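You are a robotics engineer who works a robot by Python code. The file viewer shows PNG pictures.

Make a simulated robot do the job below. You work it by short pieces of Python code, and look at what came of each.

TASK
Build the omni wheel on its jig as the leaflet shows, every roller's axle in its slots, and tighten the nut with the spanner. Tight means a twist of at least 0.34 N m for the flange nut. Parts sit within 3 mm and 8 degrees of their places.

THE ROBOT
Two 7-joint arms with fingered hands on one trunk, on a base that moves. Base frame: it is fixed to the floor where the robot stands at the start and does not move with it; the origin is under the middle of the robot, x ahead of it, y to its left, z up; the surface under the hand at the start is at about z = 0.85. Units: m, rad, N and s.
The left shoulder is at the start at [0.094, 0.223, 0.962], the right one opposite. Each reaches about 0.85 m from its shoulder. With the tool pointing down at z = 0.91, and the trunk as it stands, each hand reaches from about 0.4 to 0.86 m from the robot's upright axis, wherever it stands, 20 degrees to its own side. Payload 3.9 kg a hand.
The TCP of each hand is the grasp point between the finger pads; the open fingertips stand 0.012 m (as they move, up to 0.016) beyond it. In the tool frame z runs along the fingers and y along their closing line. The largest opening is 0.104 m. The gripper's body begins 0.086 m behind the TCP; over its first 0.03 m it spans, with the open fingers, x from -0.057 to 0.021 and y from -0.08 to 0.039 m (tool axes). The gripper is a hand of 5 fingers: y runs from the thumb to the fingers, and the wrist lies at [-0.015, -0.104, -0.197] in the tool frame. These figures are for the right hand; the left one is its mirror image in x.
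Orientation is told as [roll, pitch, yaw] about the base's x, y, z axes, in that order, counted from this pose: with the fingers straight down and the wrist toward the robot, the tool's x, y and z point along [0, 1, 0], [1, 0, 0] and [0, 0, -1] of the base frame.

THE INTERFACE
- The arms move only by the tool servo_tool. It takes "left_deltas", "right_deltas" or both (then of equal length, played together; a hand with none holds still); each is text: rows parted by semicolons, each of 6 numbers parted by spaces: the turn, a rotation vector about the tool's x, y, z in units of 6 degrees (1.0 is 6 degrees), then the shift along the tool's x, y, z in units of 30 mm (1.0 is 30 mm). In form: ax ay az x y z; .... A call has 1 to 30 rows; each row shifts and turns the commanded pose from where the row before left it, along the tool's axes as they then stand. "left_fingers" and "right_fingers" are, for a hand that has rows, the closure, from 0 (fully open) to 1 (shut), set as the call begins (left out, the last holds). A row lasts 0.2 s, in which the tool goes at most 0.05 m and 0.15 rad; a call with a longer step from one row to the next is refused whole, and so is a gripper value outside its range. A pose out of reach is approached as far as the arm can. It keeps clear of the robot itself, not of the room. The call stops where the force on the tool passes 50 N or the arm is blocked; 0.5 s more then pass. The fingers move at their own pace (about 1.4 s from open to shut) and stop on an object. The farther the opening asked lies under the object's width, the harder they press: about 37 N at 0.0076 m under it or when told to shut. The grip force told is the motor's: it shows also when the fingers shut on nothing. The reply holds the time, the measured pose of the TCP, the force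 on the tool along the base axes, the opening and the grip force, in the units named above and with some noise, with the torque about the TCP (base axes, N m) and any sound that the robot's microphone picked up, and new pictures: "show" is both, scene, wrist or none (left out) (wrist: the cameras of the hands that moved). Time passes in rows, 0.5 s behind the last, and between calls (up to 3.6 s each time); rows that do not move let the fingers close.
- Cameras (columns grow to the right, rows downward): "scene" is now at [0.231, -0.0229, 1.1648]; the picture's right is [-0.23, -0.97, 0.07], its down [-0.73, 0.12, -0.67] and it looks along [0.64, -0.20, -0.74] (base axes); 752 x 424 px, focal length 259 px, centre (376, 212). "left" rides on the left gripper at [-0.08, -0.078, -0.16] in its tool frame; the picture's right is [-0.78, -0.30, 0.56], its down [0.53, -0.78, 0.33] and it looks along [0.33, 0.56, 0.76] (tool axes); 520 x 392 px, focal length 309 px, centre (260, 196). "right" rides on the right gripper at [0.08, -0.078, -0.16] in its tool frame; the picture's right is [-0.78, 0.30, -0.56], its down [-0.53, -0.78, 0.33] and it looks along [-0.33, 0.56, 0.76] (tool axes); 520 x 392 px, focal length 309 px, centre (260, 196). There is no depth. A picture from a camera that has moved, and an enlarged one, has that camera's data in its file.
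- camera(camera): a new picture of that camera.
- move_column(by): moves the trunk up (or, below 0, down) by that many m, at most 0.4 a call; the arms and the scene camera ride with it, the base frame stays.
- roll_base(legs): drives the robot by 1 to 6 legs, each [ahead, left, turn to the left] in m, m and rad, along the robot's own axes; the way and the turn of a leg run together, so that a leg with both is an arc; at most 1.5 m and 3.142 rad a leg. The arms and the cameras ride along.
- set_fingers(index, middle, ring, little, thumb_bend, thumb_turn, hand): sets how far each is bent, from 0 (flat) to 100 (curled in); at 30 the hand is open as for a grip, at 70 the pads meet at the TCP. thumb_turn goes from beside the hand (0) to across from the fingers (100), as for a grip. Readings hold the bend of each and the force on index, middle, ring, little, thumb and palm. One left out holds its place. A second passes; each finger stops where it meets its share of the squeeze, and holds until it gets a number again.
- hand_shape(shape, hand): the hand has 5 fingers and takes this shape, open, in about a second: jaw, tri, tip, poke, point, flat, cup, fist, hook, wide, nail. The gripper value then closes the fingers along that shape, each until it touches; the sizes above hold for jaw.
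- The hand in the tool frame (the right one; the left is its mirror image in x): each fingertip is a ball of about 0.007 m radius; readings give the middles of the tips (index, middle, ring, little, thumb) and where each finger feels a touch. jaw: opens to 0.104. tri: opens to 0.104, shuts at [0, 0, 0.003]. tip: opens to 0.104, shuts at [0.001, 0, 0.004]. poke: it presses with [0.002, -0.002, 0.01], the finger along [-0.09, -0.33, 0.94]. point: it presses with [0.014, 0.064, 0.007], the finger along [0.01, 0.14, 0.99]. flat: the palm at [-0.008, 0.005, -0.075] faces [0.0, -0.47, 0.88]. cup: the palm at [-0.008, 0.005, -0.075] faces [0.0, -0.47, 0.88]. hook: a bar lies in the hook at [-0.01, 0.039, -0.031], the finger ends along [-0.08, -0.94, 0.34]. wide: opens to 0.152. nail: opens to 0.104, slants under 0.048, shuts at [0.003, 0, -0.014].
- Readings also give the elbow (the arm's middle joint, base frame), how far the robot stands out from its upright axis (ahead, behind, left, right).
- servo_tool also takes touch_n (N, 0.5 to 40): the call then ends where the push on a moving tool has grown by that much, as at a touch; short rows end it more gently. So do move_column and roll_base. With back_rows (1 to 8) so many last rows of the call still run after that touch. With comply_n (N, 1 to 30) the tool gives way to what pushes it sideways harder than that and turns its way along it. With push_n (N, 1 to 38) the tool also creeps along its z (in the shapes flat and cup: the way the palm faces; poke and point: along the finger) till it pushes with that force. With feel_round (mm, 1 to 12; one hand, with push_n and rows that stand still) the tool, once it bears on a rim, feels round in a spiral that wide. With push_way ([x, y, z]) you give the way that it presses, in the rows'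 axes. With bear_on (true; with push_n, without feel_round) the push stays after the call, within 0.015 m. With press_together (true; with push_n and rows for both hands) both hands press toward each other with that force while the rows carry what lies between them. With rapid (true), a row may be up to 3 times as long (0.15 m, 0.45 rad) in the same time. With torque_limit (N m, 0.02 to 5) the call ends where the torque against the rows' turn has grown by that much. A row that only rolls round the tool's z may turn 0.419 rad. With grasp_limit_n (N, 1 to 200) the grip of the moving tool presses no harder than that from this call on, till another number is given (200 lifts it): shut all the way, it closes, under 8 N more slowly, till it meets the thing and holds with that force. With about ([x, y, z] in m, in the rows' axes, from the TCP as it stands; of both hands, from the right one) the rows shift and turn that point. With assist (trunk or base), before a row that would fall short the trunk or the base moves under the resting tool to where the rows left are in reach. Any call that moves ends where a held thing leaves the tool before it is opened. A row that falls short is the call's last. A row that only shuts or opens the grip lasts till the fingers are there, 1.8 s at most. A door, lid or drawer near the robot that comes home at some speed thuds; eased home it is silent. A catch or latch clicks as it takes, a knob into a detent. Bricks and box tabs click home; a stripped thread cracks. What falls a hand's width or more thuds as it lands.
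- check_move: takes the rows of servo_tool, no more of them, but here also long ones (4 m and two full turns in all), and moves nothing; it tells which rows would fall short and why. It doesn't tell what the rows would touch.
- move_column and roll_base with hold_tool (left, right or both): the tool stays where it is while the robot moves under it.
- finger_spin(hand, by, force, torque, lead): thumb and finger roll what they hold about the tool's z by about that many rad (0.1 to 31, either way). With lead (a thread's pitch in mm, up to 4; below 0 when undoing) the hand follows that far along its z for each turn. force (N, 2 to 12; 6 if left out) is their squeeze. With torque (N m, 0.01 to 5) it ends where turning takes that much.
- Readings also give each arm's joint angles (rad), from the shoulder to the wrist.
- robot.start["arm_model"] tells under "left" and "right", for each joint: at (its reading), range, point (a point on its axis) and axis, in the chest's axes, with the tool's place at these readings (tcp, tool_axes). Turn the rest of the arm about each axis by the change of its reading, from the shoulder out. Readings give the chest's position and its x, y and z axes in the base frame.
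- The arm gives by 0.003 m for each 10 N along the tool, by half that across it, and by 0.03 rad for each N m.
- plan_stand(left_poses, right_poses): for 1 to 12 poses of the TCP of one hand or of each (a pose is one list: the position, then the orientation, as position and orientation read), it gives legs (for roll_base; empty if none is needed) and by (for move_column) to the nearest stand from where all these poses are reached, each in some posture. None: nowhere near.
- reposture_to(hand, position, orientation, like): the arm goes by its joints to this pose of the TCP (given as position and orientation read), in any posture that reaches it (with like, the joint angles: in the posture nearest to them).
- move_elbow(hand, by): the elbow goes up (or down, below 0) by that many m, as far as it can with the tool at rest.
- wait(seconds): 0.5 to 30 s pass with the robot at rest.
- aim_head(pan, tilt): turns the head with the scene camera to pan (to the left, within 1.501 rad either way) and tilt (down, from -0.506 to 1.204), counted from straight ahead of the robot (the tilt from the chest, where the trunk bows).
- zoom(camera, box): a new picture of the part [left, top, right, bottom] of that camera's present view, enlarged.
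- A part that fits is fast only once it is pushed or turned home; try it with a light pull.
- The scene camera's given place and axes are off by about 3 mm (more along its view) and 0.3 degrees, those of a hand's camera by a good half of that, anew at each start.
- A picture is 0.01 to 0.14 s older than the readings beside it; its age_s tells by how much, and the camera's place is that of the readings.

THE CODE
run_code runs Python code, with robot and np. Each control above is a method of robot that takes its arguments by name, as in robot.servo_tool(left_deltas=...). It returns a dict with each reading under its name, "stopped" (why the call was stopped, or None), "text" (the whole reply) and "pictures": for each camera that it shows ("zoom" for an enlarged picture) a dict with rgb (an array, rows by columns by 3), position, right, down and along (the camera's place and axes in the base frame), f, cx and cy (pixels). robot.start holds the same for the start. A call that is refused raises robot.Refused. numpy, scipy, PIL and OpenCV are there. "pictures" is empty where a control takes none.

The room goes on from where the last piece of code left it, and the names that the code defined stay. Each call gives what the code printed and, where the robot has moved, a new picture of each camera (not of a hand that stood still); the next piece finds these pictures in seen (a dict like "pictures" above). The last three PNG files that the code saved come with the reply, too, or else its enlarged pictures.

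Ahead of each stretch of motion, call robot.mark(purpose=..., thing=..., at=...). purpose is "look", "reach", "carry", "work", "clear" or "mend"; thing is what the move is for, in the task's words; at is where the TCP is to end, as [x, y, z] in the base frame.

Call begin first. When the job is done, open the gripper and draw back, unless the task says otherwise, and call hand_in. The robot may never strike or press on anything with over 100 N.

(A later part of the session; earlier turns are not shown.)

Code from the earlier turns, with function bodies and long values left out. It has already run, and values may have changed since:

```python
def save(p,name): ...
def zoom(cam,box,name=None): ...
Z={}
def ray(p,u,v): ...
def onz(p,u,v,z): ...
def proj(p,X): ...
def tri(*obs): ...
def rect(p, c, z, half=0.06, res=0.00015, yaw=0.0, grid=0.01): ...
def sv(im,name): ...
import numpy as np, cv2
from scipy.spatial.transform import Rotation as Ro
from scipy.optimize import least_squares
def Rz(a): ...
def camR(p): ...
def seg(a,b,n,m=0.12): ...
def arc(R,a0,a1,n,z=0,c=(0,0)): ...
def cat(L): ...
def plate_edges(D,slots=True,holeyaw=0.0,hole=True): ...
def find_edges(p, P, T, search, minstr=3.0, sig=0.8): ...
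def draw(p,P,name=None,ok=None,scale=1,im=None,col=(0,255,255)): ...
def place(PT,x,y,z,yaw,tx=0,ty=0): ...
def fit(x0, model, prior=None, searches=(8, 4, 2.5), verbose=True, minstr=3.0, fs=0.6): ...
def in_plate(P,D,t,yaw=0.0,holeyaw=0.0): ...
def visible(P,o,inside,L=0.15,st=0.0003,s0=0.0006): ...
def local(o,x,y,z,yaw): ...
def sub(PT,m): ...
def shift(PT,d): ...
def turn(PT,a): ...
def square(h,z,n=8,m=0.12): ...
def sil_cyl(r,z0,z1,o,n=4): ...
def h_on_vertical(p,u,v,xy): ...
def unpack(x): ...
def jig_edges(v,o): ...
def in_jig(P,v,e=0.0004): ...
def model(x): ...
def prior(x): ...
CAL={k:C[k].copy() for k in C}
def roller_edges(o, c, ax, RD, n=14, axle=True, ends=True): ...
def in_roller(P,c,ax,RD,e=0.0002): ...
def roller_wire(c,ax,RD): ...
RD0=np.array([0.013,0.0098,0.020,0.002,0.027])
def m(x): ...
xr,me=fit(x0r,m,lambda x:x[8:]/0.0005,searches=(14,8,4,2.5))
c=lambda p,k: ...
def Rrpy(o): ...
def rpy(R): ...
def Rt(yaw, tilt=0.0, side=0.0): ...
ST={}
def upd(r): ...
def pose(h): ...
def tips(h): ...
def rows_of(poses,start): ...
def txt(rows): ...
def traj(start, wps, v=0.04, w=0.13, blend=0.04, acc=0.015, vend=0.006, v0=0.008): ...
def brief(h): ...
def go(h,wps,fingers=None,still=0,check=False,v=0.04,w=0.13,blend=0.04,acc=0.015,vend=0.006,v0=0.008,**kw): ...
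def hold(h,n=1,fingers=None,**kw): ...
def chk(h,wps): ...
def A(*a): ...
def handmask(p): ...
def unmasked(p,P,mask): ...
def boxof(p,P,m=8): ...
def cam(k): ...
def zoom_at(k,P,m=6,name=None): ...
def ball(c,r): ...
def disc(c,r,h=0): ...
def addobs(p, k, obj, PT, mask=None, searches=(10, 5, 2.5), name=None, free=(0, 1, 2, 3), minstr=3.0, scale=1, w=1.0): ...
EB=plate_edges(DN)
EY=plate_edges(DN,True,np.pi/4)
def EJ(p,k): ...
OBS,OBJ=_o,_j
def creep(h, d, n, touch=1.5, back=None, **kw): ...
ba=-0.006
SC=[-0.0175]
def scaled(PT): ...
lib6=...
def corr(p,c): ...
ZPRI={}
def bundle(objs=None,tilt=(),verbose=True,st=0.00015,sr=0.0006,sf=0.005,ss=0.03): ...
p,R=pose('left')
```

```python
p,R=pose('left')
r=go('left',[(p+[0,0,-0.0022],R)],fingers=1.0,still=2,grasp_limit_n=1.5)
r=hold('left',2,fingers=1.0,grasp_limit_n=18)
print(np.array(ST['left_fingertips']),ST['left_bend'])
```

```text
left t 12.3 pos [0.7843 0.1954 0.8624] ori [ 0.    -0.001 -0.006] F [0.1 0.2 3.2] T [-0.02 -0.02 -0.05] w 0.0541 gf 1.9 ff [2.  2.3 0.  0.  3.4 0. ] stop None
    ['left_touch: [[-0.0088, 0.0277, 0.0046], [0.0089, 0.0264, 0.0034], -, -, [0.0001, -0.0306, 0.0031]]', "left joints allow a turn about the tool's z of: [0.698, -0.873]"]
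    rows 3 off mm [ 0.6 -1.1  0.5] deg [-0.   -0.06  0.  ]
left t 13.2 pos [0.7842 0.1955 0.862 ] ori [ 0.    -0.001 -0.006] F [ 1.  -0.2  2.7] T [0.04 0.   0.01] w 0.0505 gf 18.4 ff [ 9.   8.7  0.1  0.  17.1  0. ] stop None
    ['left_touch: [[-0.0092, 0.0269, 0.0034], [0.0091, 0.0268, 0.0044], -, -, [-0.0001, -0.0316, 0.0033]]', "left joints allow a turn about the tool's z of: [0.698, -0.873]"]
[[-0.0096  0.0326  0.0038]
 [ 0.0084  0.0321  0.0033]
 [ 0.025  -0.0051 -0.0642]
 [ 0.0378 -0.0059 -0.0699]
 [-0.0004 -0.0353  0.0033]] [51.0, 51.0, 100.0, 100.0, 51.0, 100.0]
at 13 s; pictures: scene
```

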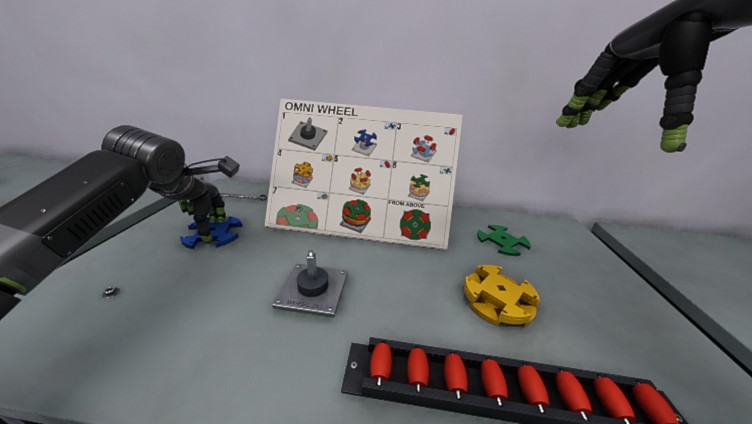

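```python
def fitobj(pics,PT,x0,free=(0,1,2,3,4,5),searches=(10,5,2.5),name=None,scale=2,mask=None,minstr=3.0,sig=(.005,.005,.005,.05,.05,.05)):
    # pics: list of (picture, camera name)
    x0=np.array(x0,float);free=list(free);qs=[corr(p,CAL[k]) for p,k in pics];PTs=[]
    for i,((p,k),q) in enumerate(zip(pics,qs)):
        pt=PT[i] if isinstance(PT,list) else PT
        mk=handmask(p) if mask is None else (mask[i] if isinstance(mask,list) else mask)
        PTs.append(pt if mk is False else sub(pt,unmasked(q,place(pt,*x0)[0],mk)))
    def full(x): y=x0.copy();y[free]=x;return y
    x,me=fit(x0[free],lambda x:[(q,)+place(pt,*full(x)) for q,pt in zip(qs,PTs)],lambda x:(x-x0[free])/np.array(sig)[free],searches,minstr=minstr)
    if name:
        for i,nm in enumerate([name] if isinstance(name,str) else name): draw(qs[i],place(PTs[i],*full(x))[0],nm,me[i][2],scale if pics[i][1]!='scene' else 1)
    return full(x)
def objR(x): return Ro.from_rotvec([x[4],x[5],0]).as_matrix()@Rz(x[3])
def objx(p,R):
    z=R[:,2];ax=np.cross([0,0,1],z);s=np.linalg.norm(ax);rv=ax/s*np.arcsin(min(1,s)) if s>1e-9 else np.zeros(3)
    M=Ro.from_rotvec(rv).as_matrix().T@R;return np.r_[p,np.arctan2(M[1,0],M[0,0]),rv[:2]]
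def inhand(h,x): p,R=pose(h);return R.T@(x[:3]-p),R.T@objR(x)
def held(h,G): p,R=pose(h);return objx(p+R@G[0],R@G[1])
def tool_for(G,x): R=objR(x)@G[1].T;return np.array(x[:3])-R@G[0],R
SC[0]=-0.011
bundle(verbose=False,sf=0.004)
pz=zoom_at('left',disc(OBJ['blue0'][:3],0.062))
xh=fitobj([(pz,'left')],scaled(EB),OBJ['blue0'],name='a.png');print(xh,SC)
xh[4:]=0;G=inhand('left',xh);print(G[0])
jx=OBJ['jig'];tgt=A(jx[0],jx[1],0.960,jx[3],0,0);pt,Rg=tool_for(G,tgt)
robot.mark(purpose='carry',thing='blue plate',at=[float(jx[0]),float(jx[1]),0.892])
p,R=pose('left')
r=go('left',[(p+[0,0,0.06],R),(pt+[0.05,0.05,0.035],Rg),(pt+[0,0,0.015],Rg),(pt,Rg)],v=0.035,vend=0.004,v0=0.005,acc=0.01)
```

```text
fit [(109, 109, 0.11)]
[ 0.7837  0.196   0.8603 -0.0082  0.0016 -0.0015] [np.float64(-0.010389466634695909)]
[ 0.0005 -0.0005  0.0017]
left t 16.5 pos [ 0.5795 -0.013   0.9621] ori [ 0.002  0.003 -0.349] F [ 0.1 -0.2 -0.5] T [0.   0.03 0.  ] w 0.0503 gf 18.2 ff [ 8.6  8.5  0.1  0.  17.3  0.1] stop None
    ['left_touch: [[-0.0096, 0.0272, 0.0037], [0.0083, 0.0275, 0.0042], -, -, [-0.001, -0.0304, 0.0027]]', "left joints allow a turn about the tool's z of: [1.92, -1.745]"]
    rows 15 off mm [-0.2533  1.3561  0.4177] deg [ 0.19  0.18 -0.22]
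at 17 s; pictures: scene, left, a.png
```

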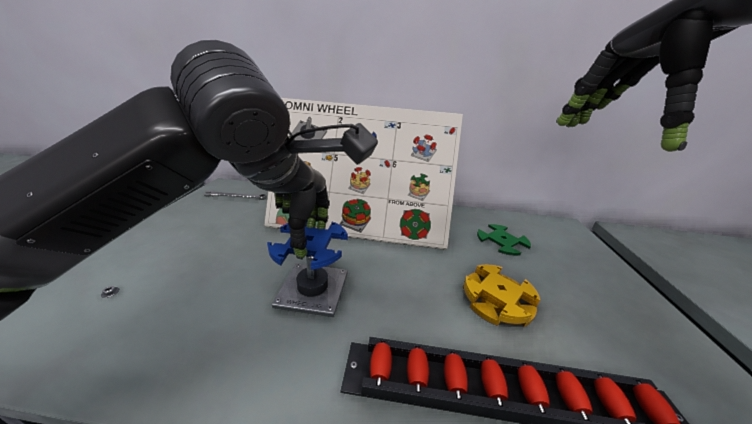

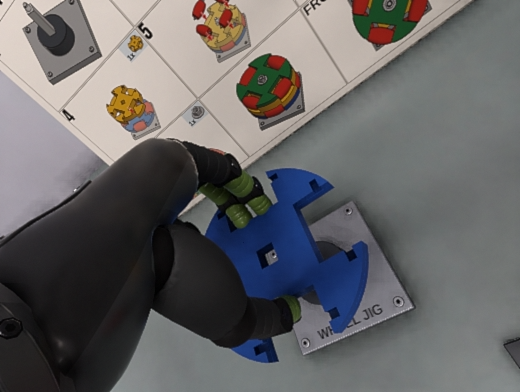

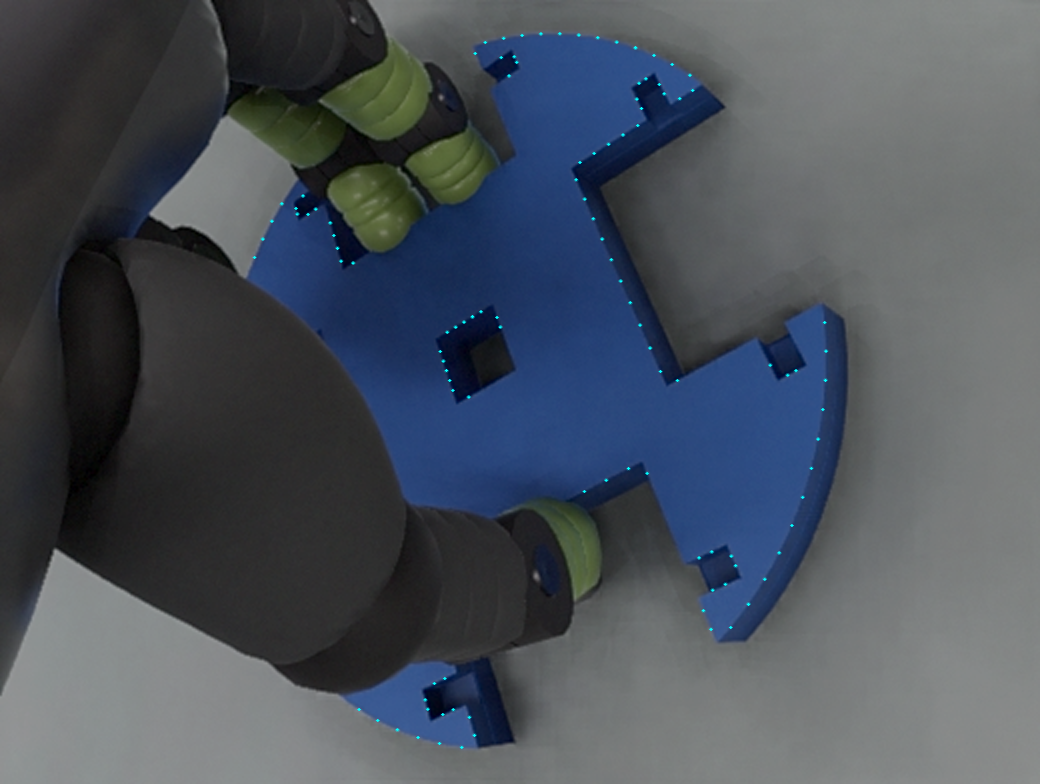

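```python
def colmask(p,col,d=9):
    im=cv2.GaussianBlur(p['rgb'],(0,0),1.0).astype(float);r,g,b=im[...,0],im[...,1],im[...,2]
    m={'blue':(b>r*1.6)&(b>g*1.25)&(b>20),'yel':(r>b*2)&(g>b*1.6)&(r>g*1.08)&(g>r*0.55),'green':(g>r*1.5)&(g>b*1.2),'red':(r>g*2)&(r>b*2)&(r>30)}[col].astype(np.uint8)
    m=cv2.morphologyEx(m,cv2.MORPH_OPEN,np.ones((3,3),np.uint8))
    return cv2.dilate(m,np.ones((d,d),np.uint8))>0 if d else m>0
pl=zoom('left',[195,160,425,370]);ps=zoom('scene',[255,215,365,322])
xh=fitobj([(pl,'left')],scaled(EB),held('left',G),name='a.png');print('hand cam',xh,inhand('left',xh)[0])
xs=fitobj([(ps,'scene')],scaled(EB),xh,name='b.png',free=(0,1,2,3));print('scene cam',xs)
xb2=fitobj([(pl,'left'),(ps,'scene')],scaled(EB),xh);print('both',xb2)
xj=fitobj([(ps,'scene')],scaled(EJ(ps,'scene')),OBJ['jig'],free=(0,1,2,3),mask=colmask(ps,'blue'),searches=(5,2.5));print('jig scene',xj,OBJ['jig'])
xj2=fitobj([(pl,'left')],scaled(EJ(pl,'left')),OBJ['jig'],free=(0,1,3),mask=colmask(pl,'blue'),searches=(5,2.5),name='c.png');print('jig left',xj2)
```

```text
fit [(127, 127, 0.15)]
hand cam [ 0.5786 -0.0124  0.9585 -0.3406 -0.0025  0.0035] [ 0.0003 -0.001   0.0036]
fit [(155, 157, 0.19)]
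scene cam [ 0.5787 -0.0133  0.9597 -0.3404 -0.0025  0.0035]
fit [(127, 127, 1.12), (156, 157, 0.25)]
both [ 0.578  -0.0131  0.9601 -0.3398 -0.0035  0.0075]
fit [(128, 138, 0.24)]
jig scene [ 0.5787 -0.0139  0.8509 -0.347  -0.     -0.    ] [ 0.5794 -0.0137  0.8503 -0.3474 -0.     -0.    ]
fit [(44, 46, 0.33)]
jig left [ 0.5783 -0.0137  0.8503 -0.3503 -0.     -0.    ]
at 17 s; pictures: a.png, b.png, c.png
```

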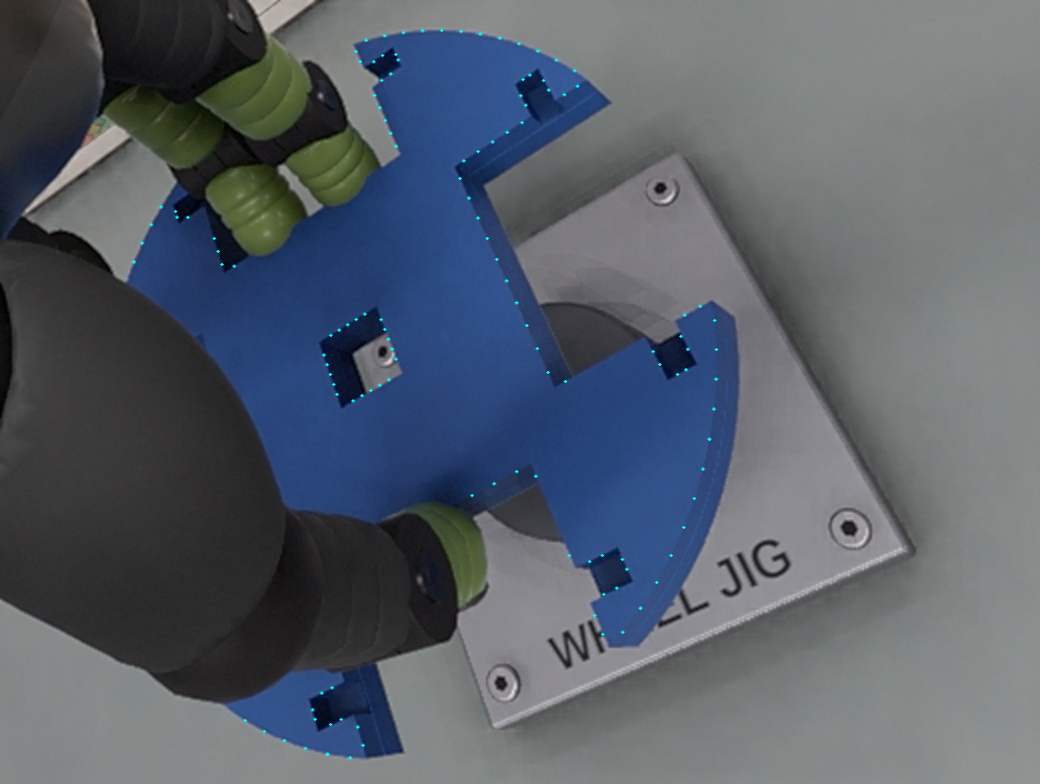

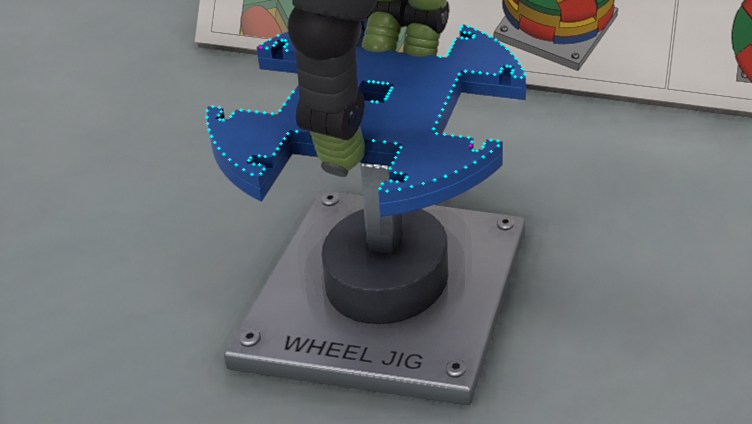

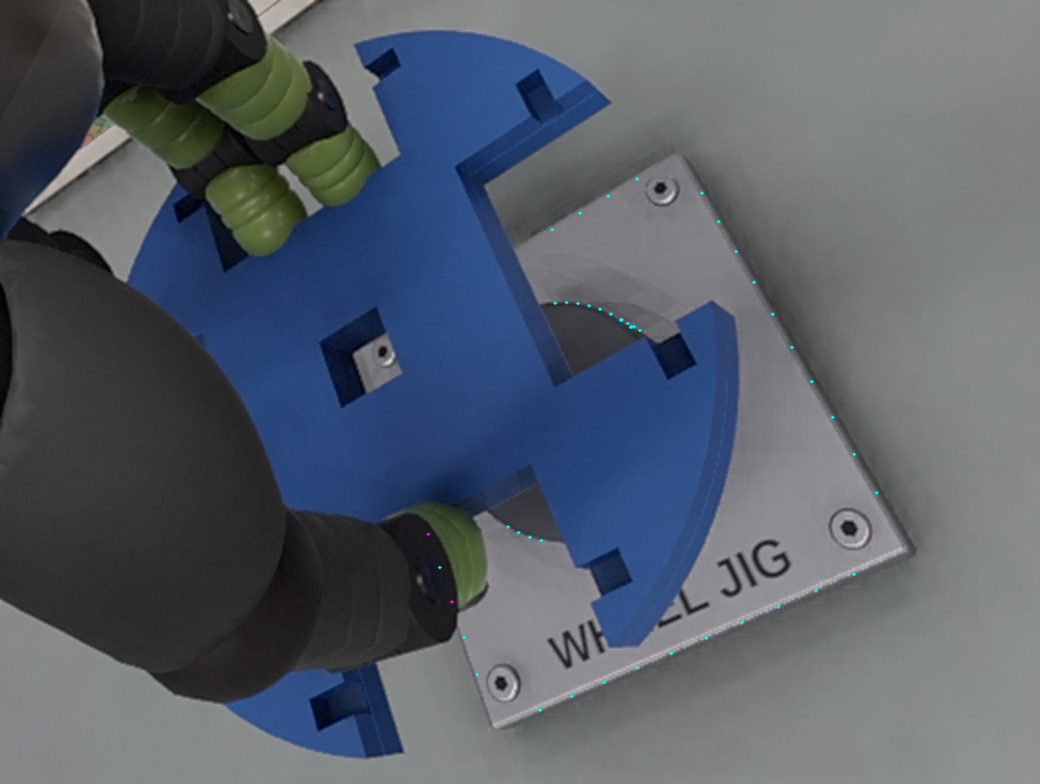

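```python
MOUNT={}
for h in('left','right'):
    s=robot.start;R=Rrpy(s[h+'_orientation']);pc=s['pictures'][h]
    MOUNT[h]=(R.T@(pc['position']-np.array(s[h+'_position'])),R.T@camR(pc));print(h,MOUNT[h][0])
def pose_cam(h,pc=None):
    pc=pc or cam(h);R=camR(pc)@MOUNT[h][1].T;return np.array(pc['position'])-R@MOUNT[h][0],R
p,R=pose_cam('left');print(p,rpy(R),pose('left')[0],ST['left_orientation'])
def nudge(h,d,rot=(0,0,0),about=None,**kw):
    # shift the commanded pose by d and turn it by rot (base frame) about a point
    p,R=pose(h);M=Ro.from_rotvec(rot).as_matrix();c=p if about is None else np.array(about)
    kw.setdefault('v',0.01);kw.setdefault('vend',0.003);kw.setdefault('v0',0.004);kw.setdefault('acc',0.004)
    return go(h,[(c+M@(p-c)+np.array(d),M@R)],**kw)
r=nudge('left',[-0.0001,-0.0004,-0.018],[0.002,-0.004,-0.008])
pl=zoom('left',[195,160,425,370]);ps=zoom('scene',[255,215,365,322])
G=inhand('left',xh) if False else G
xh=fitobj([(pl,'left')],scaled(EB),xh+[0,-0.001,-0.018,-0.008,0,0]);print('hand cam',xh,inhand('left',xh)[0])
xs=fitobj([(ps,'scene')],scaled(EB),xh,name='b.png',free=(0,1,2,3));print('scene cam',xs)
xj=fitobj([(ps,'scene')],scaled(EJ(ps,'scene')),OBJ['jig'],free=(0,1,2,3),mask=colmask(ps,'blue'),searches=(5,2.5));print('jig scene',xj)
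ph=zoom_at('left',disc(xh[:3],0.014),name='a.png');ph2=zoom_at('scene',disc(xh[:3],0.018),name='c.png')
```

```text
left [-0.0812 -0.0752 -0.1596]
right [ 0.0795 -0.077  -0.1609]
[ 0.5783 -0.0113  0.9613] [ 0.0033  0.0012 -0.3467] [ 0.5795 -0.013   0.9621] [0.002, 0.003, -0.349]
left t 17.6 pos [ 0.5787 -0.0133  0.9439] ori [ 0.004 -0.004 -0.357] F [-0.2 -0.3 -1. ] T [ 0.01 -0.01  0.  ] w 0.0497 gf 18.4 ff [ 8.6  9.2  0.   0.1 17.8  0. ] stop None
    ['left_touch: [[-0.0091, 0.0268, 0.0041], [0.008, 0.0275, 0.0034], -, -, [-0.0014, -0.0308, 0.0035]]', "left joints allow a turn about the tool's z of: [1.92, -1.745]"]
    rows 4 off mm [-0.7  0.1 -0.2] deg [-0.15 -0.19 -0.  ]
fit [(116, 116, 0.16)]
hand cam [ 0.5788 -0.0115  0.9403 -0.3593  0.0082 -0.0106] [ 0.0017 -0.0005  0.0037]
fit [(143, 146, 0.14)]
scene cam [ 0.5784 -0.0135  0.9418 -0.3585  0.0082 -0.0106]
fit [(113, 119, 0.31)]
jig scene [ 0.5785 -0.0138  0.8512 -0.3507 -0.     -0.    ]
at 18 s; pictures: scene, left, b.png, a.png, c.png
```

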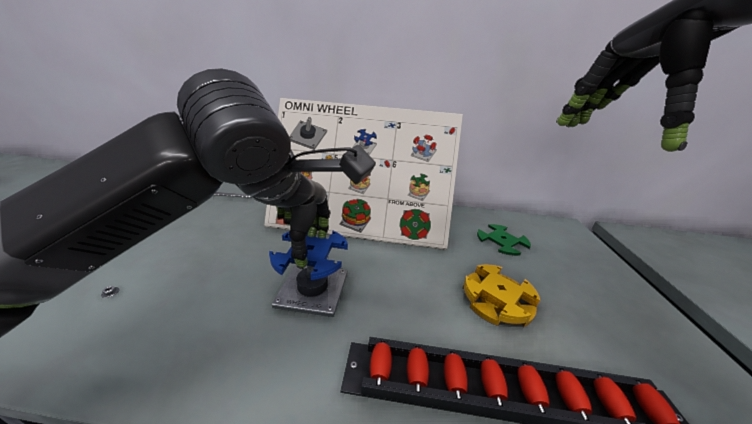

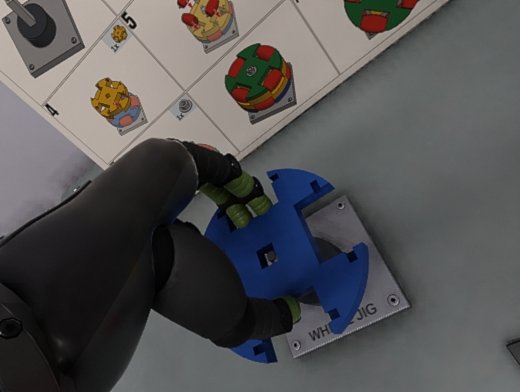

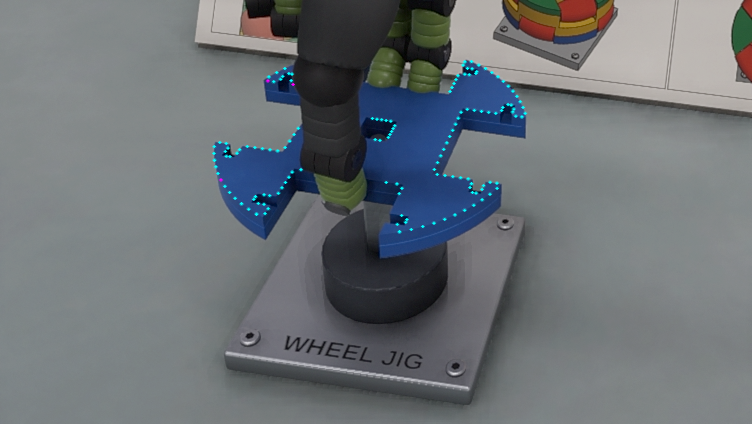

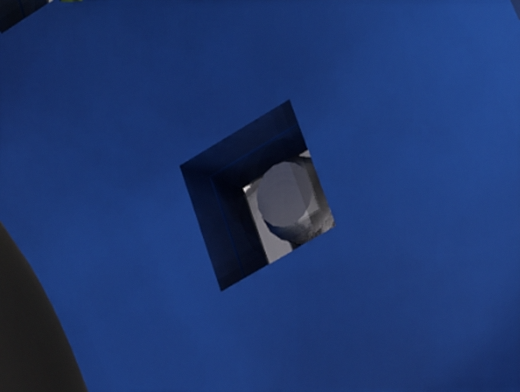

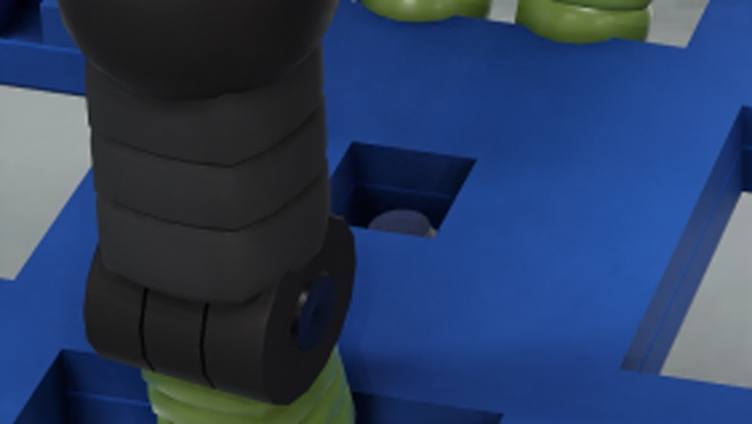

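```python
TCPlog={'lblue':([0.585,0.1197,1.1375],[0.002,0.001,0.0]),'lblue2':([0.7868,0.1968,0.896],[0,0,-0.006]),'lblue3':([0.7826,0.1972,0.8619],[0,-0.001,-0.006]),'pz':([0.7842,0.1955,0.862],[0,-0.001,-0.006]),'pl':(ST['left_position'],ST['left_orientation'])}
Z['pz']=pz;Z['pl']=pl
for k,(p,o) in TCPlog.items():
    R=Rrpy(o);print(k,(R.T@(Z[k]['position']-np.array(p))*1000).round(2),(Ro.from_matrix(MOUNT['left'][1].T@R.T@camR(Z[k])).as_rotvec()*1000).round(1))
q=corr(pl,CAL['left'])
for k,x in (('pz',fitobj([(pz,'left')],scaled(EB),OBJ['blue0'])),('pl',xh)):
    q=corr(Z[k],CAL['left']);Rc=camR(q);print(k,Rc.T@(x[:3]-q['position'])*1000,Ro.from_matrix(Rc.T@objR(x)).as_rotvec())
# stud top against the hole, in the hand camera alone
q=corr(ph,CAL['left'])
for zs in (0.935,0.936,0.937,0.938): print(zs,(onz(q,284,194,xh[2]-(0.9418-zs))-xh[:3])*1000)
q2=corr(ph2,CAL['scene'])
for zs in (0.935,0.936,0.937,0.938): print(zs,(onz(q2,399,226,zs)-xs[:3])*1000)
```

```text
lblue [ -81.18  -75.16 -159.59] [-0. -0.  0.]
lblue2 [ -79.87  -78.02 -160.3 ] [ 1.3 -2.6  0.7]
lblue3 [ -80.86  -76.36 -159.78] [ 1.8 -2.9 -0.8]
pz [ -80.56  -76.66 -159.88] [ 0.1 -2.1 -1. ]
pl [ -78.44  -76.6  -158.52] [ 2.1 -0.5 -0.1]
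fit [(109, 109, 0.11)]
pz [  3.5673  37.2294 191.9472] [ 1.2587 -2.0874 -0.0015]
pl [  4.3276  37.3869 192.0223] [ 1.2612 -2.0924  0.0056]
0.935 [ 1.9905 -0.0199 -6.8   ]
0.936 [ 1.3775 -0.3133 -5.8   ]
0.937 [ 0.7645 -0.6066 -4.8   ]
0.938 [ 0.1515 -0.9    -3.8   ]
0.935 [ 3.1342 -0.2789 -6.8274]
0.936 [ 1.8257 -0.3122 -5.8274]
0.937 [ 0.5173 -0.3456 -4.8274]
0.938 [-0.7911 -0.3789 -3.8274]
at 18 s; pictures: none, as the robot has not moved
```

```python
def steps(h,ds,rots=None,fingers=None,**kw):
    # rows from base-frame shifts (m) and turns
    p,R=pose(h);rows=[]
    for i,d in enumerate(ds):
        rv=np.zeros(3) if rots is None or i>=len(rots) else np.array(rots[i],float)
        rows.append(np.r_[R.T@rv/np.radians(6),R.T@np.array(d,float)/0.03]);R=Ro.from_rotvec(rv).as_matrix()@R
    a={h+'_deltas':txt(rows)}
    if fingers is not None: a[h+'_fingers']=float(fingers)
    r=upd(robot.servo_tool(**a,**kw));brief(h);return r
dz=lambda *a:[(0,0,-x/1000) for x in a]
r=steps('left',[(0.0003,-0.00045,-0.0005)]+dz(1,1,1,1.5,2,3,5,5,5,5,5,5,4,3,2,1,1,1,1),rots=[(-0.002,0.003,0.006)],touch_n=5)
```

```text
left t 22.4 pos [ 0.5806 -0.0143  0.892 ] ori [-0.004 -0.002 -0.351] F [ 1.1 -0.4  1.2] T [ 0.01  0.05 -0.08] w 0.0503 gf 18.0 ff [ 8.7  9.6  0.   0.1 17.5  0. ] stop stopped in row 20 (left hand): the force on the tool changed by as much as was asked; the commanded pose now lies on the row's line, as far along as the tool got
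    ['left_touch: [[-0.0087, 0.0264, 0.0045], [0.0089, 0.0275, 0.0037], -, -, [-0.0011, -0.0312, 0.0031]]', "left joints allow a turn about the tool's z of: [2.094, -1.92]", "stopped in row 20 (left hand): the force on the tool changed by as much as was asked; the commanded pose now lies on the row's line, as far along as the tool got"]
at 22 s; pictures: scene, left
```

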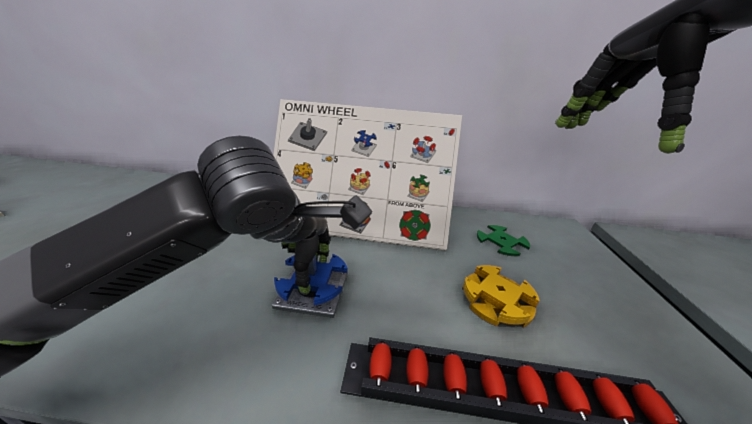

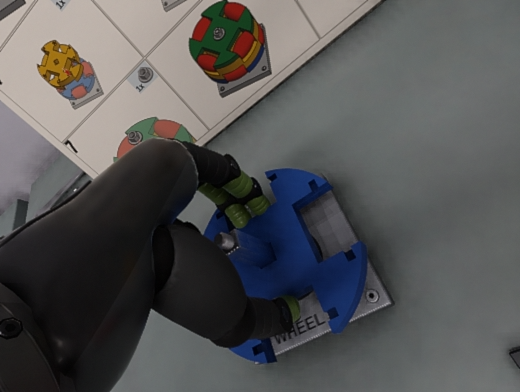

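```python
park=A(0.62,0.25,1.0)
robot.mark(purpose='clear',thing='blue plate',at=park.tolist())
r=hold('left',2,fingers=0.3)
p,R=pose('left')
r=go('left',[(p+[0,0,0.10],R),(park,Rt(-1.35))],blend=0.04)
```

```text
left t 24.1 pos [ 0.5787 -0.0143  0.8922] ori [-0.003 -0.004 -0.349] F [ 0.   0.3 -0.8] T [ 0.    0.03 -0.02] w 0.0725 gf 0.1 ff [0.  0.  0.  0.1 0.1 0.1] stop None
    ["left joints allow a turn about the tool's z of: [2.094, -1.92]"]
left t 27.2 pos [0.6202 0.2499 1.0004] ori [-0.004  0.002 -1.349] F [ 0.3  0.7 -0.6] T [0.03 0.05 0.01] w 0.0724 gf 0.1 ff [0.  0.  0.1 0.  0.  0. ] stop None
    ["left joints allow a turn about the tool's z of: [0.349, -3.142]"]
    rows 13 off mm [ 0.2 -0.1  0.4] deg [0.06 0.25 0.06]
at 27 s; pictures: scene, left
```

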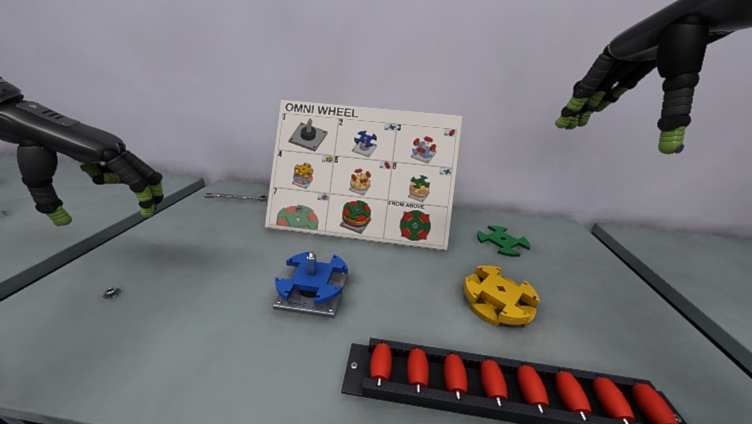

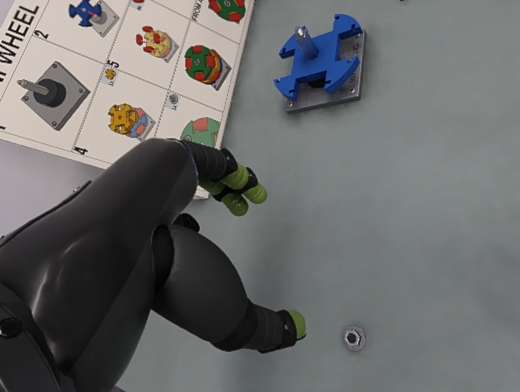

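```python
lib7=r'''
def bundle(objs=None,tilt=(),verbose=True,sf=0.0005,ss=0.03):
    objs=objs or sorted({o['obj'] for o in OBS});ob=[o for o in OBS if o['obj'] in objs];ks=['scene','left','right']
    keys=[];gi=[]
    for o in ob:
        k=(o['k'],tuple(np.round(o['p']['position'],4)))
        if k not in keys: keys.append(k)
        gi.append(keys.index(k))
    sg=np.concatenate([[0.0003]*3+[0.0007]*3 if k[0]=='scene' else [0.0007]*3+[0.0015]*3 for k in keys])
    x0=np.r_[np.concatenate([np.r_[CAL[k],0][:7] for k in ks]),SC[0],np.concatenate([OBJ[o] for o in objs]),np.zeros(6*len(keys))];no=22+6*len(objs)
    sig=np.r_[0.002,0.002,0.003,[0.004]*3,sf,([0.0012,0.0012,0.002]+[0.002]*3+[sf])*2,ss]
    def res(x):
        r=[x[:22]/sig,x[no:]/sg]
        for j,o in enumerate(objs):
            y=x[22+6*j:28+6*j];r.append(y[4:]/(0.05 if o in tilt else 0.0002))
            if o in ZPRI: r.append([(y[2]-ZPRI[o])/0.0004])
            if o in SAMEXY and SAMEXY[o] in objs: i=objs.index(SAMEXY[o]);r.append((y[:2]-x[22+6*i:24+6*i])/0.0002)
        for j,o in zip(gi,ob):
            i=objs.index(o['obj']);q=corr(o['p'],x[7*ks.index(o['k']):][:7]+np.r_[x[no+6*j:no+6*j+6],0])
            P=place((o['P']*(1+x[21]),o['P']),*x[22+6*i:28+6*i])[0];e=((proj(q,P)-o['uv'])*o['n']).sum(1)
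            r.append(np.sign(e)*np.sqrt(np.log1p((e/0.5)**2))*o['w'])
        return np.concatenate(r)
    s=least_squares(res,x0,x_scale=1e-3,method='trf',max_nfev=12);x=s.x;cov=np.linalg.inv(s.jac.T@s.jac);sd=np.sqrt(np.diag(cov))
    for i,k in enumerate(ks): CAL[k]=x[7*i:7*i+7].copy()
    for j,o in enumerate(objs): OBJ[o]=x[22+6*j:28+6*j].copy()
    SC[0]=x[21]
    if verbose:
        for i,k in enumerate(ks): print(k,(CAL[k]*1000).round(2),'sd',(sd[7*i:7*i+7]*1000).round(2))
        print('scale',round(x[21],4),'sd',round(sd[21],4),'cost',round(s.cost,1))
        for j,o in enumerate(objs): print(o,OBJ[o],'sd',(sd[22+6*j:26+6*j]*1000).round(2))
        for k,e in zip(keys,x[no:].reshape(-1,6)*1000): print(' ',k[0],e.round(1))
SAMEXY={}
'''
open('lib7.py','w').write(lib7);exec(lib7)
OBJ['blue']=A(0.579,-0.0138,0.891,-0.35,0,0);ZPRI['blue']=0.8502+0.030+0.0108;SAMEXY['blue']='jig'
def postmask(p,k,extra=None):
    q=corr(p,CAL[k]);j=OBJ['jig'];P=place(square(0.0065,0,2,0),j[0],j[1],0,j[3])[0];P=np.vstack([P+[0,0,0.89],P+[0,0,0.938]])
    m=np.zeros(p['rgb'].shape[:2],np.uint8);cv2.fillConvexPoly(m,cv2.convexHull(proj(q,P).astype(np.int32)),1)
    return cv2.dilate(m,np.ones((9,9),np.uint8))>0
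p1=zoom_at('scene',disc(OBJ['blue'][:3],0.064));addobs(p1,'scene','blue',EB,postmask(p1,'scene'),name='a.png')
p2=zoom_at('left',disc(OBJ['blue'][:3],0.064));addobs(p2,'left','blue',EB,postmask(p2,'left'),name='b.png',scale=2)
p3=zoom_at('scene',disc(OBJ['yel0'][:3],0.064));addobs(p3,'scene','yel0',EY,False)
bundle()
Z['lnut']=zoom('left',[325,310,385,366],'c.png')
def m(x):
    a=x[3];ex=np.array([np.cos(a),np.sin(a),0]);ey=np.array([-np.sin(a),np.cos(a),0]);RD=np.r_[x[5:8],RD0[3:]]
    out=[]
    for k,cam_,ids in (('rol1','scene',(0,1,2)),('rol3','scene',(2,3,4)),('rol2','scene',(5,6,7)),('rrol','right',(4,5))):
        p=corr(Z[k],CAL[cam_])
        out.append((p,)+cat([roller_edges(p['position'],x[:3]-ey*x[4]*i+ex*x[8+i],ex,RD) for i in ids]))
    return out
xr,me=fit(xr,m,lambda x:x[8:]/0.0005,searches=(14,8,4,2.5));print(xr[:5],xr[5:]*1000)
```

```text
fit [(171, 171, 0.14)]
blue scene alone: [ 0.5827 -0.014   0.8881 -0.3531  0.      0.    ] diff mm [ 3.6562 -0.245  -2.9305]
fit [(170, 170, 0.18)]
blue left alone: [ 0.581  -0.0173  0.8891 -0.354   0.      0.    ] diff mm [ 1.9763 -3.4813 -1.9021]
fit [(212, 212, 0.1)]
yel0 scene alone: [ 0.506  -0.3315  0.8756  0.5473 -0.      0.    ] diff mm [ 2.5882 -3.3459 -3.2771]
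scene [-1.93 -0.64  0.45  1.51  2.55  3.19 -0.31] sd [0.77 0.41 0.71 0.48 0.97 0.77 0.43]
left [ 0.79 -0.69 -0.74 -0.08  0.8  -1.07 -0.32] sd [0.53 0.57 0.55 1.02 0.9  1.09 0.47]
right [-0.9   1.32  3.55 -1.45 -0.36  1.38  0.22] sd [0.89 0.79 0.87 1.34 1.28 1.38 0.47]
scale -0.0093 sd 0.0013 cost 255.4
blue [ 0.5802 -0.0148  0.8911 -0.3557 -0.      0.    ] sd [0.56 0.6  0.22 1.2 ]
blue0 [ 0.786   0.1955  0.8611 -0.0075 -0.      0.0001] sd [0.6  0.6  0.22 1.2 ]
green0 [ 0.6657 -0.4635  0.858   0.3852  0.0001 -0.0001] sd [0.85 0.98 0.22 1.19]
jig [ 0.5803 -0.0146  0.8501 -0.3492 -0.     -0.    ] sd [0.56 0.6  0.21 2.78]
yel0 [ 0.5035 -0.3291  0.8787  0.5452 -0.     -0.    ] sd [0.72 0.84 0.2  1.13]
  left [ 0.5  0.2 -1.2  0.1 -2.3 -0.9]
  scene [-0.  -0.1 -0.3  0.  -0.1  0.2]
  right [-0.3  0.5  0.4 -0.8 -0.3  0.8]
  left [ 0.1 -0.9  1.4  0.8  0.7 -0.4]
  scene [ 0.   0.1  0.2  0.1 -0.  -0.2]
  left [ 0.3  0.1 -0.4  0.6  1.1  0.4]
  scene [-0.  -0.   0.1 -0.   0.   0. ]
  left [-0.6  0.6 -0.  -1.3  0.7  0.6]
fit [(131, 132, 0.11), (128, 132, 0.1), (127, 132, 0.14), (35, 88, 0.46)]
[ 0.423  -0.0945  0.8708 -0.3549  0.0461] [13.0833  9.5587 20.1577 -0.0592 -0.0334 -0.0258 -0.0032  0.0419  0.0504  0.0142  0.0145]
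at 27 s; pictures: a.png, b.png, c.png
```

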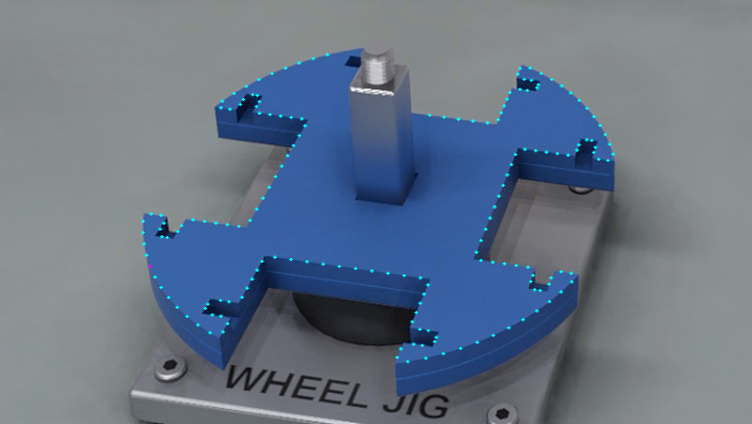

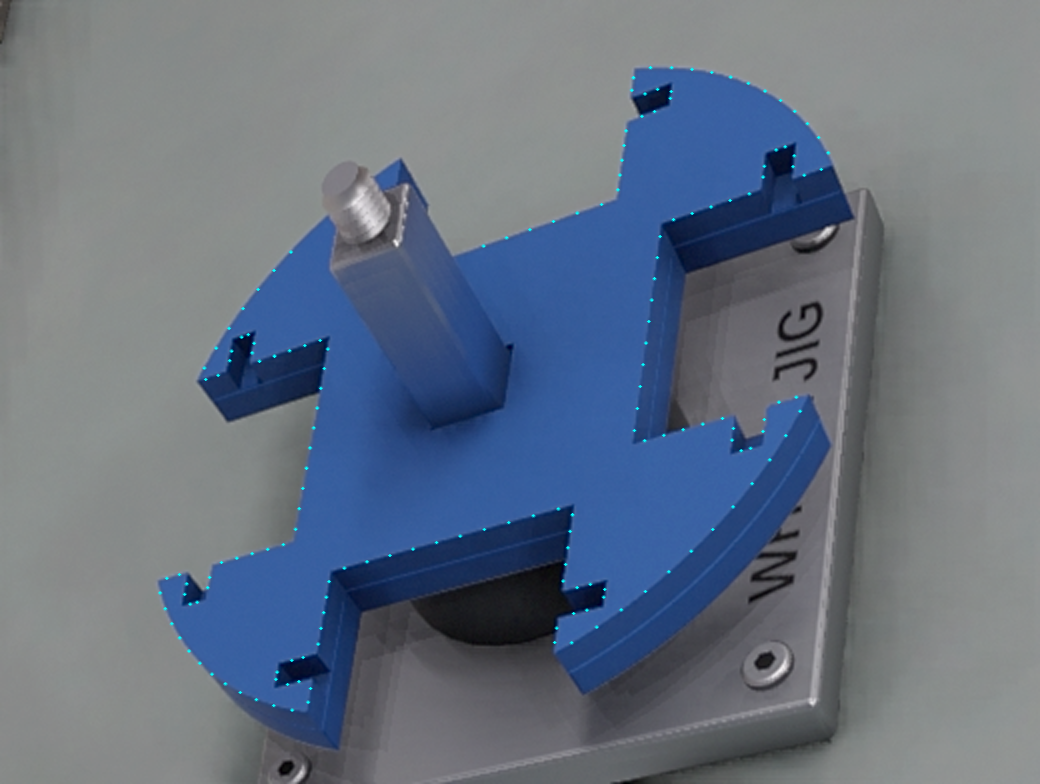

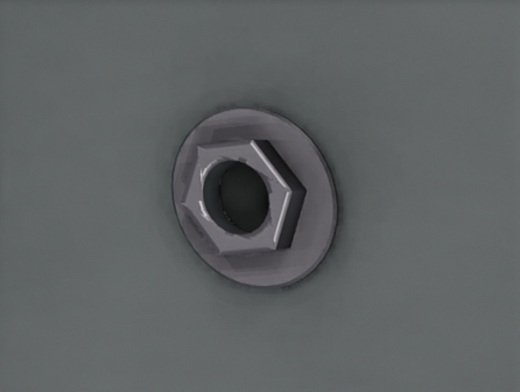

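```python
lib8=r'''
EST={}
def meas(h): return np.array(ST[h+'_position'],float),Rrpy(ST[h+'_orientation'])
def pose(h): return (EST[h][0].copy(),EST[h][1].copy()) if h in EST else meas(h)
def fuse(h,p,R,k):
    e=EST[h];e[0]=e[0]+k*(p-e[0]);e[1]=Ro.from_rotvec(k*Ro.from_matrix(R@e[1].T).as_rotvec()).as_matrix()@e[1]
def track(h,rows,r,loose=False):
    # best guess of the commanded pose: the rows played, drawn a little toward the readings
    if h not in EST or r['stopped'] or loose: EST[h]=list(meas(h))+[1];return
    p,R,n=EST[h]
    for x in rows: p=p+R@(x[3:]*0.03);R=R@Ro.from_rotvec(x[:3]*np.radians(6)).as_matrix()
    EST[h]=[p,R,min(n+1,5)]
    if np.linalg.norm(meas(h)[0]-p)>0.004: print('   !! far from the commanded pose',(meas(h)[0]-p)*1000);EST[h]=list(meas(h))+[1]
    else: fuse(h,*meas(h),1/EST[h][2])
def servo(h,rows,fingers=None,**kw):
    a={h+'_deltas':txt(rows)}
    if fingers is not None: a[h+'_fingers']=float(fingers)
    r=upd(robot.servo_tool(**a,**kw));track(h,rows,r,any(k in kw for k in('push_n','comply_n')));brief(h);return r
def go(h,wps,fingers=None,still=0,check=False,v=0.04,w=0.13,blend=0.04,acc=0.015,vend=0.006,v0=0.008,**kw):
    st=pose(h);rows=rows_of(traj(st,wps,v,w,blend,acc,vend,v0),st)+[np.zeros(6)]*still
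    if check:
        r=robot.check_move(**{h+'_deltas':txt(rows)});print(len(rows),'rows:',r['text']);return r
    r=servo(h,rows,fingers,**kw)
    p,R=meas(h);print('    rows',len(rows),'read off mm',((p-wps[-1][0])*1000).round(1),'deg',np.degrees(Ro.from_matrix(R@wps[-1][1].T).as_rotvec()).round(2))
    return r
def hold(h,n=1,fingers=None,**kw): return servo(h,[np.zeros(6)]*n,fingers,**kw)
def steps(h,ds,rots=None,fingers=None,**kw):
    p,R=pose(h);rows=[]
    for i,d in enumerate(ds):
        rv=np.zeros(3) if rots is None or i>=len(rots) else np.array(rots[i],float)
        rows.append(np.r_[R.T@rv/np.radians(6),R.T@np.array(d,float)/0.03]);R=Ro.from_rotvec(rv).as_matrix()@R
    return servo(h,rows,fingers,**kw)
def brief(h):
    g=lambda k:np.array(ST[h+'_'+k])
    print(h,'t',ST['time'],'pos',g('position'),'ori',g('orientation'),'F',g('contact_force'),'T',g('torque'),'w',ST[h+'_gripper_width'],'gf',ST[h+'_gripper_force'],'ff',g('finger forces'),'stop',ST['stopped'])
    ex=[l for l in ST['text'].split('\n') if (not l.startswith(('left_','right_','time','trunk travel','robot x','stands out','chest','head pan','stopped')) and 'joints allow' not in l) or l.startswith(h+'_touch')]
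    if ex: print('   ',ex)
'''
open('lib8.py','w').write(lib8);exec(lib8)
EST['right']=[A(0.4753,-0.3581,1.1503),Rrpy([0,0.001,0]),2]
EST['left']=[A(0.6201,0.25,1.0002),Rt(-1.35),2]
RD=np.r_[xr[5:8],0.002,0.027]
ra=xr[3];rex=A(np.cos(ra),np.sin(ra),0);rey=A(-np.sin(ra),np.cos(ra),0)
ROL=[xr[:3]-rey*xr[4]*i for i in range(8)]
robot.mark(purpose='reach',thing='roller 1',at=(ROL[0]+[0,0,0.007]).tolist())
r=upd(robot.hand_shape(shape='tri',hand='right'))
Rk=Rt(ra+np.pi/2,-0.15)
r=go('right',[(ROL[0]-Rk[:,2]*0.12+[0.01,-0.03,0],Rk),(ROL[0]-Rk[:,2]*0.045,Rk)],fingers=0.66,blend=0.06)
print(np.array(ST['right_fingertips']),ST['right_bend'],ST['right_joint angles'])
```

```text
right t 32.2 pos [ 0.4255 -0.0875  0.9169] ori [0.    0.152 1.213] F [-0.9 -0.7 -0.3] T [ 0.03 -0.01 -0.02] w 0.0356 gf 0.0 ff [0. 0. 0. 0. 0. 0.] stop None
    rows 15 read off mm [0.1 0.7 1.6] deg [-0.11  0.04 -0.17]
[[ 0.0094  0.0254  0.0041]
 [-0.0085  0.025   0.0036]
 [-0.0242 -0.0066 -0.0556]
 [-0.0364 -0.0083 -0.0623]
 [-0.0004 -0.026   0.0032]] [56.0, 56.0, 95.0, 96.0, 56.0, 100.0] [2.033, 0.752, -1.197, 2.049, 1.84, -1.449, 0.162]
at 32 s; pictures: scene, right
```

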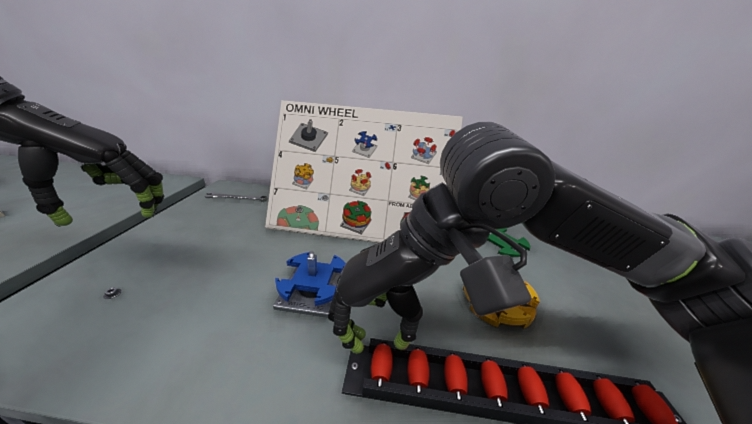

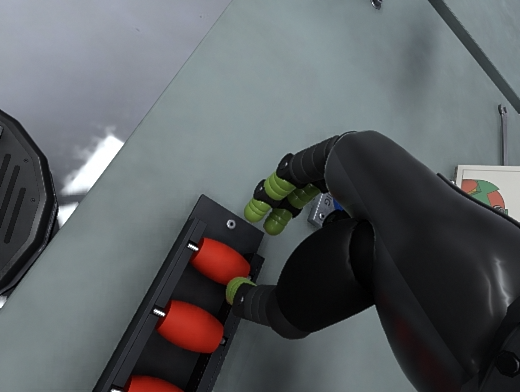

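```python
def rect_plane(p,c,eu,ev,half=0.06,res=0.00015,grid=0.01):
    n=int(2*half/res);s=(np.arange(n)-n/2+0.5)*res;U,V=np.meshgrid(s,s)
    X=np.array(c)+U[...,None]*np.array(eu)+V[...,None]*np.array(ev);uv=proj(p,X).astype(np.float32)
    im=cv2.remap(p['rgb'],uv[...,0]-0.5,uv[...,1]-0.5,cv2.INTER_CUBIC);im=np.clip((im/255.0)**0.6*255,0,255).astype(np.uint8).copy()
    ov=im.copy();k=int(half/grid)
    for i in range(-k,k+1):
        q=int(round(n/2+i*grid/res-0.5));col=(255,255,255) if i else (255,0,255)
        cv2.line(ov,(q,0),(q,n),col,1);cv2.line(ov,(0,q),(n,q),col,1)
    return cv2.addWeighted(ov,0.35,im,0.65,0)
ps=zoom('scene',[315,255,440,390]);p,R=pose('right');q=corr(ps,CAL['scene'])
sv(rect_plane(q,p+R@A(0.004,0,-0.03),-R[:,1],R[:,2],half=0.07,res=0.00016),'a.png')
def handcam(h,pic,w=0.7):
    # hand camera's place from the tracked tool pose and the fitted mount
    p,R=pose(h);q=dict(pic);m=MNT[h];pc=p+R@m[0];Rc=R@m[1];R1=camR(pic)
    q['position']=w*pc+(1-w)*np.array(pic['position']);Rm=Ro.from_rotvec(w*Ro.from_matrix(Rc@R1.T).as_rotvec()).as_matrix()@R1
    q['right'],q['down'],q['along']=Rm.T;return q
pr=zoom('right',[140,170,330,392],'b.png')
print(R.T@(pr['position']-p)*1000,(Ro.from_matrix(MOUNT['right'][1].T@R.T@camR(pr)).as_rotvec()*1000).round(1))
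def fitroller(pics,c,ax,free=(0,1,2,3,4),names=None,searches=(12,6,3),masks=None,sig=(0.004,0.004,0.004,0.1,0.1)):
    # pics: corrected pictures; gives middle and axis
    a0=np.arctan2(ax[1],ax[0]);x0=np.r_[c,a0,np.arcsin(ax[2])];free=list(free)
    AX=lambda x:A(np.cos(x[3])*np.cos(x[4]),np.sin(x[3])*np.cos(x[4]),np.sin(x[4]))
    def full(x): y=x0.copy();y[free]=x;return y
    red=[]
    for q in pics:
        im=cv2.GaussianBlur(q['rgb'],(0,0),0.8).astype(float);red.append((im[...,0]>1.8*im[...,1])&(im[...,0]>1.8*im[...,2])&(im[...,0]>25))
    lime=[]
    for i,q in enumerate(pics):
        im=cv2.GaussianBlur(q['rgb'],(0,0),1.5).astype(float);r_,g,b=im[...,0],im[...,1],im[...,2]
        m=cv2.morphologyEx(((g>b*1.35)&(r_>b*1.1)&(g>r_*1.0)).astype(np.uint8),cv2.MORPH_OPEN,np.ones((3,3),np.uint8));m=cv2.dilate(m,np.ones((11,11),np.uint8))>0
        if masks is not None and masks[i] is not None: m|=masks[i]
        lime.append(m)
    x=x0[free]
    for s in searches:
        y=full(x);sel=[]
        for q,rd,lm in zip(pics,red,lime):
            P,T=roller_edges(q['position'],y[:3],AX(y),RD,n=22)
            near=cv2.dilate(rd.astype(np.uint8),np.ones((2*int(s)+1,)*2,np.uint8))>0
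            sel.append(unmasked(q,P,lm|~near))
        mod=lambda x:[(q,)+sub(roller_edges(q['position'],full(x)[:3],AX(full(x)),RD,n=22),m) for q,m in zip(pics,sel)]
        x,me=fit(x,mod,lambda x:(x-x0[free])/np.array(sig)[free],(s,),verbose=(s==searches[-1]))
    if names:
        for q,M_,m_,nm in zip(pics,mod(x),me,names):
            if nm:
                sc=2 if q['rgb'].shape[1]<600 else 1
                im=draw(q,M_[1],None,m_[2],sc);draw(q,roller_wire(full(x)[:3],AX(full(x)),RD),nm,None,sc,im,(255,255,0))
    y=full(x);return y[:3],AX(y)
qr=corr(pr,CAL['right'])
for i in (0,1):
    c_,a_=fitroller([qr],ROL[i],rex,names=['c.png'] if i==0 else None);print(i,(c_-ROL[i])*1000,a_-rex)
```

```text
[  80.3266  -76.6366 -162.2308] [-0.6 -0.6  0.8]
fit [(50, 50, 0.03)]
0 [0.0593 2.4194 1.4956] [ 0.0009  0.0025 -0.0006]
fit [(60, 60, 0.05)]
1 [0.2144 2.2916 1.2552] [0.0007 0.0019 0.0012]
at 32 s; pictures: a.png, b.png, c.png
```

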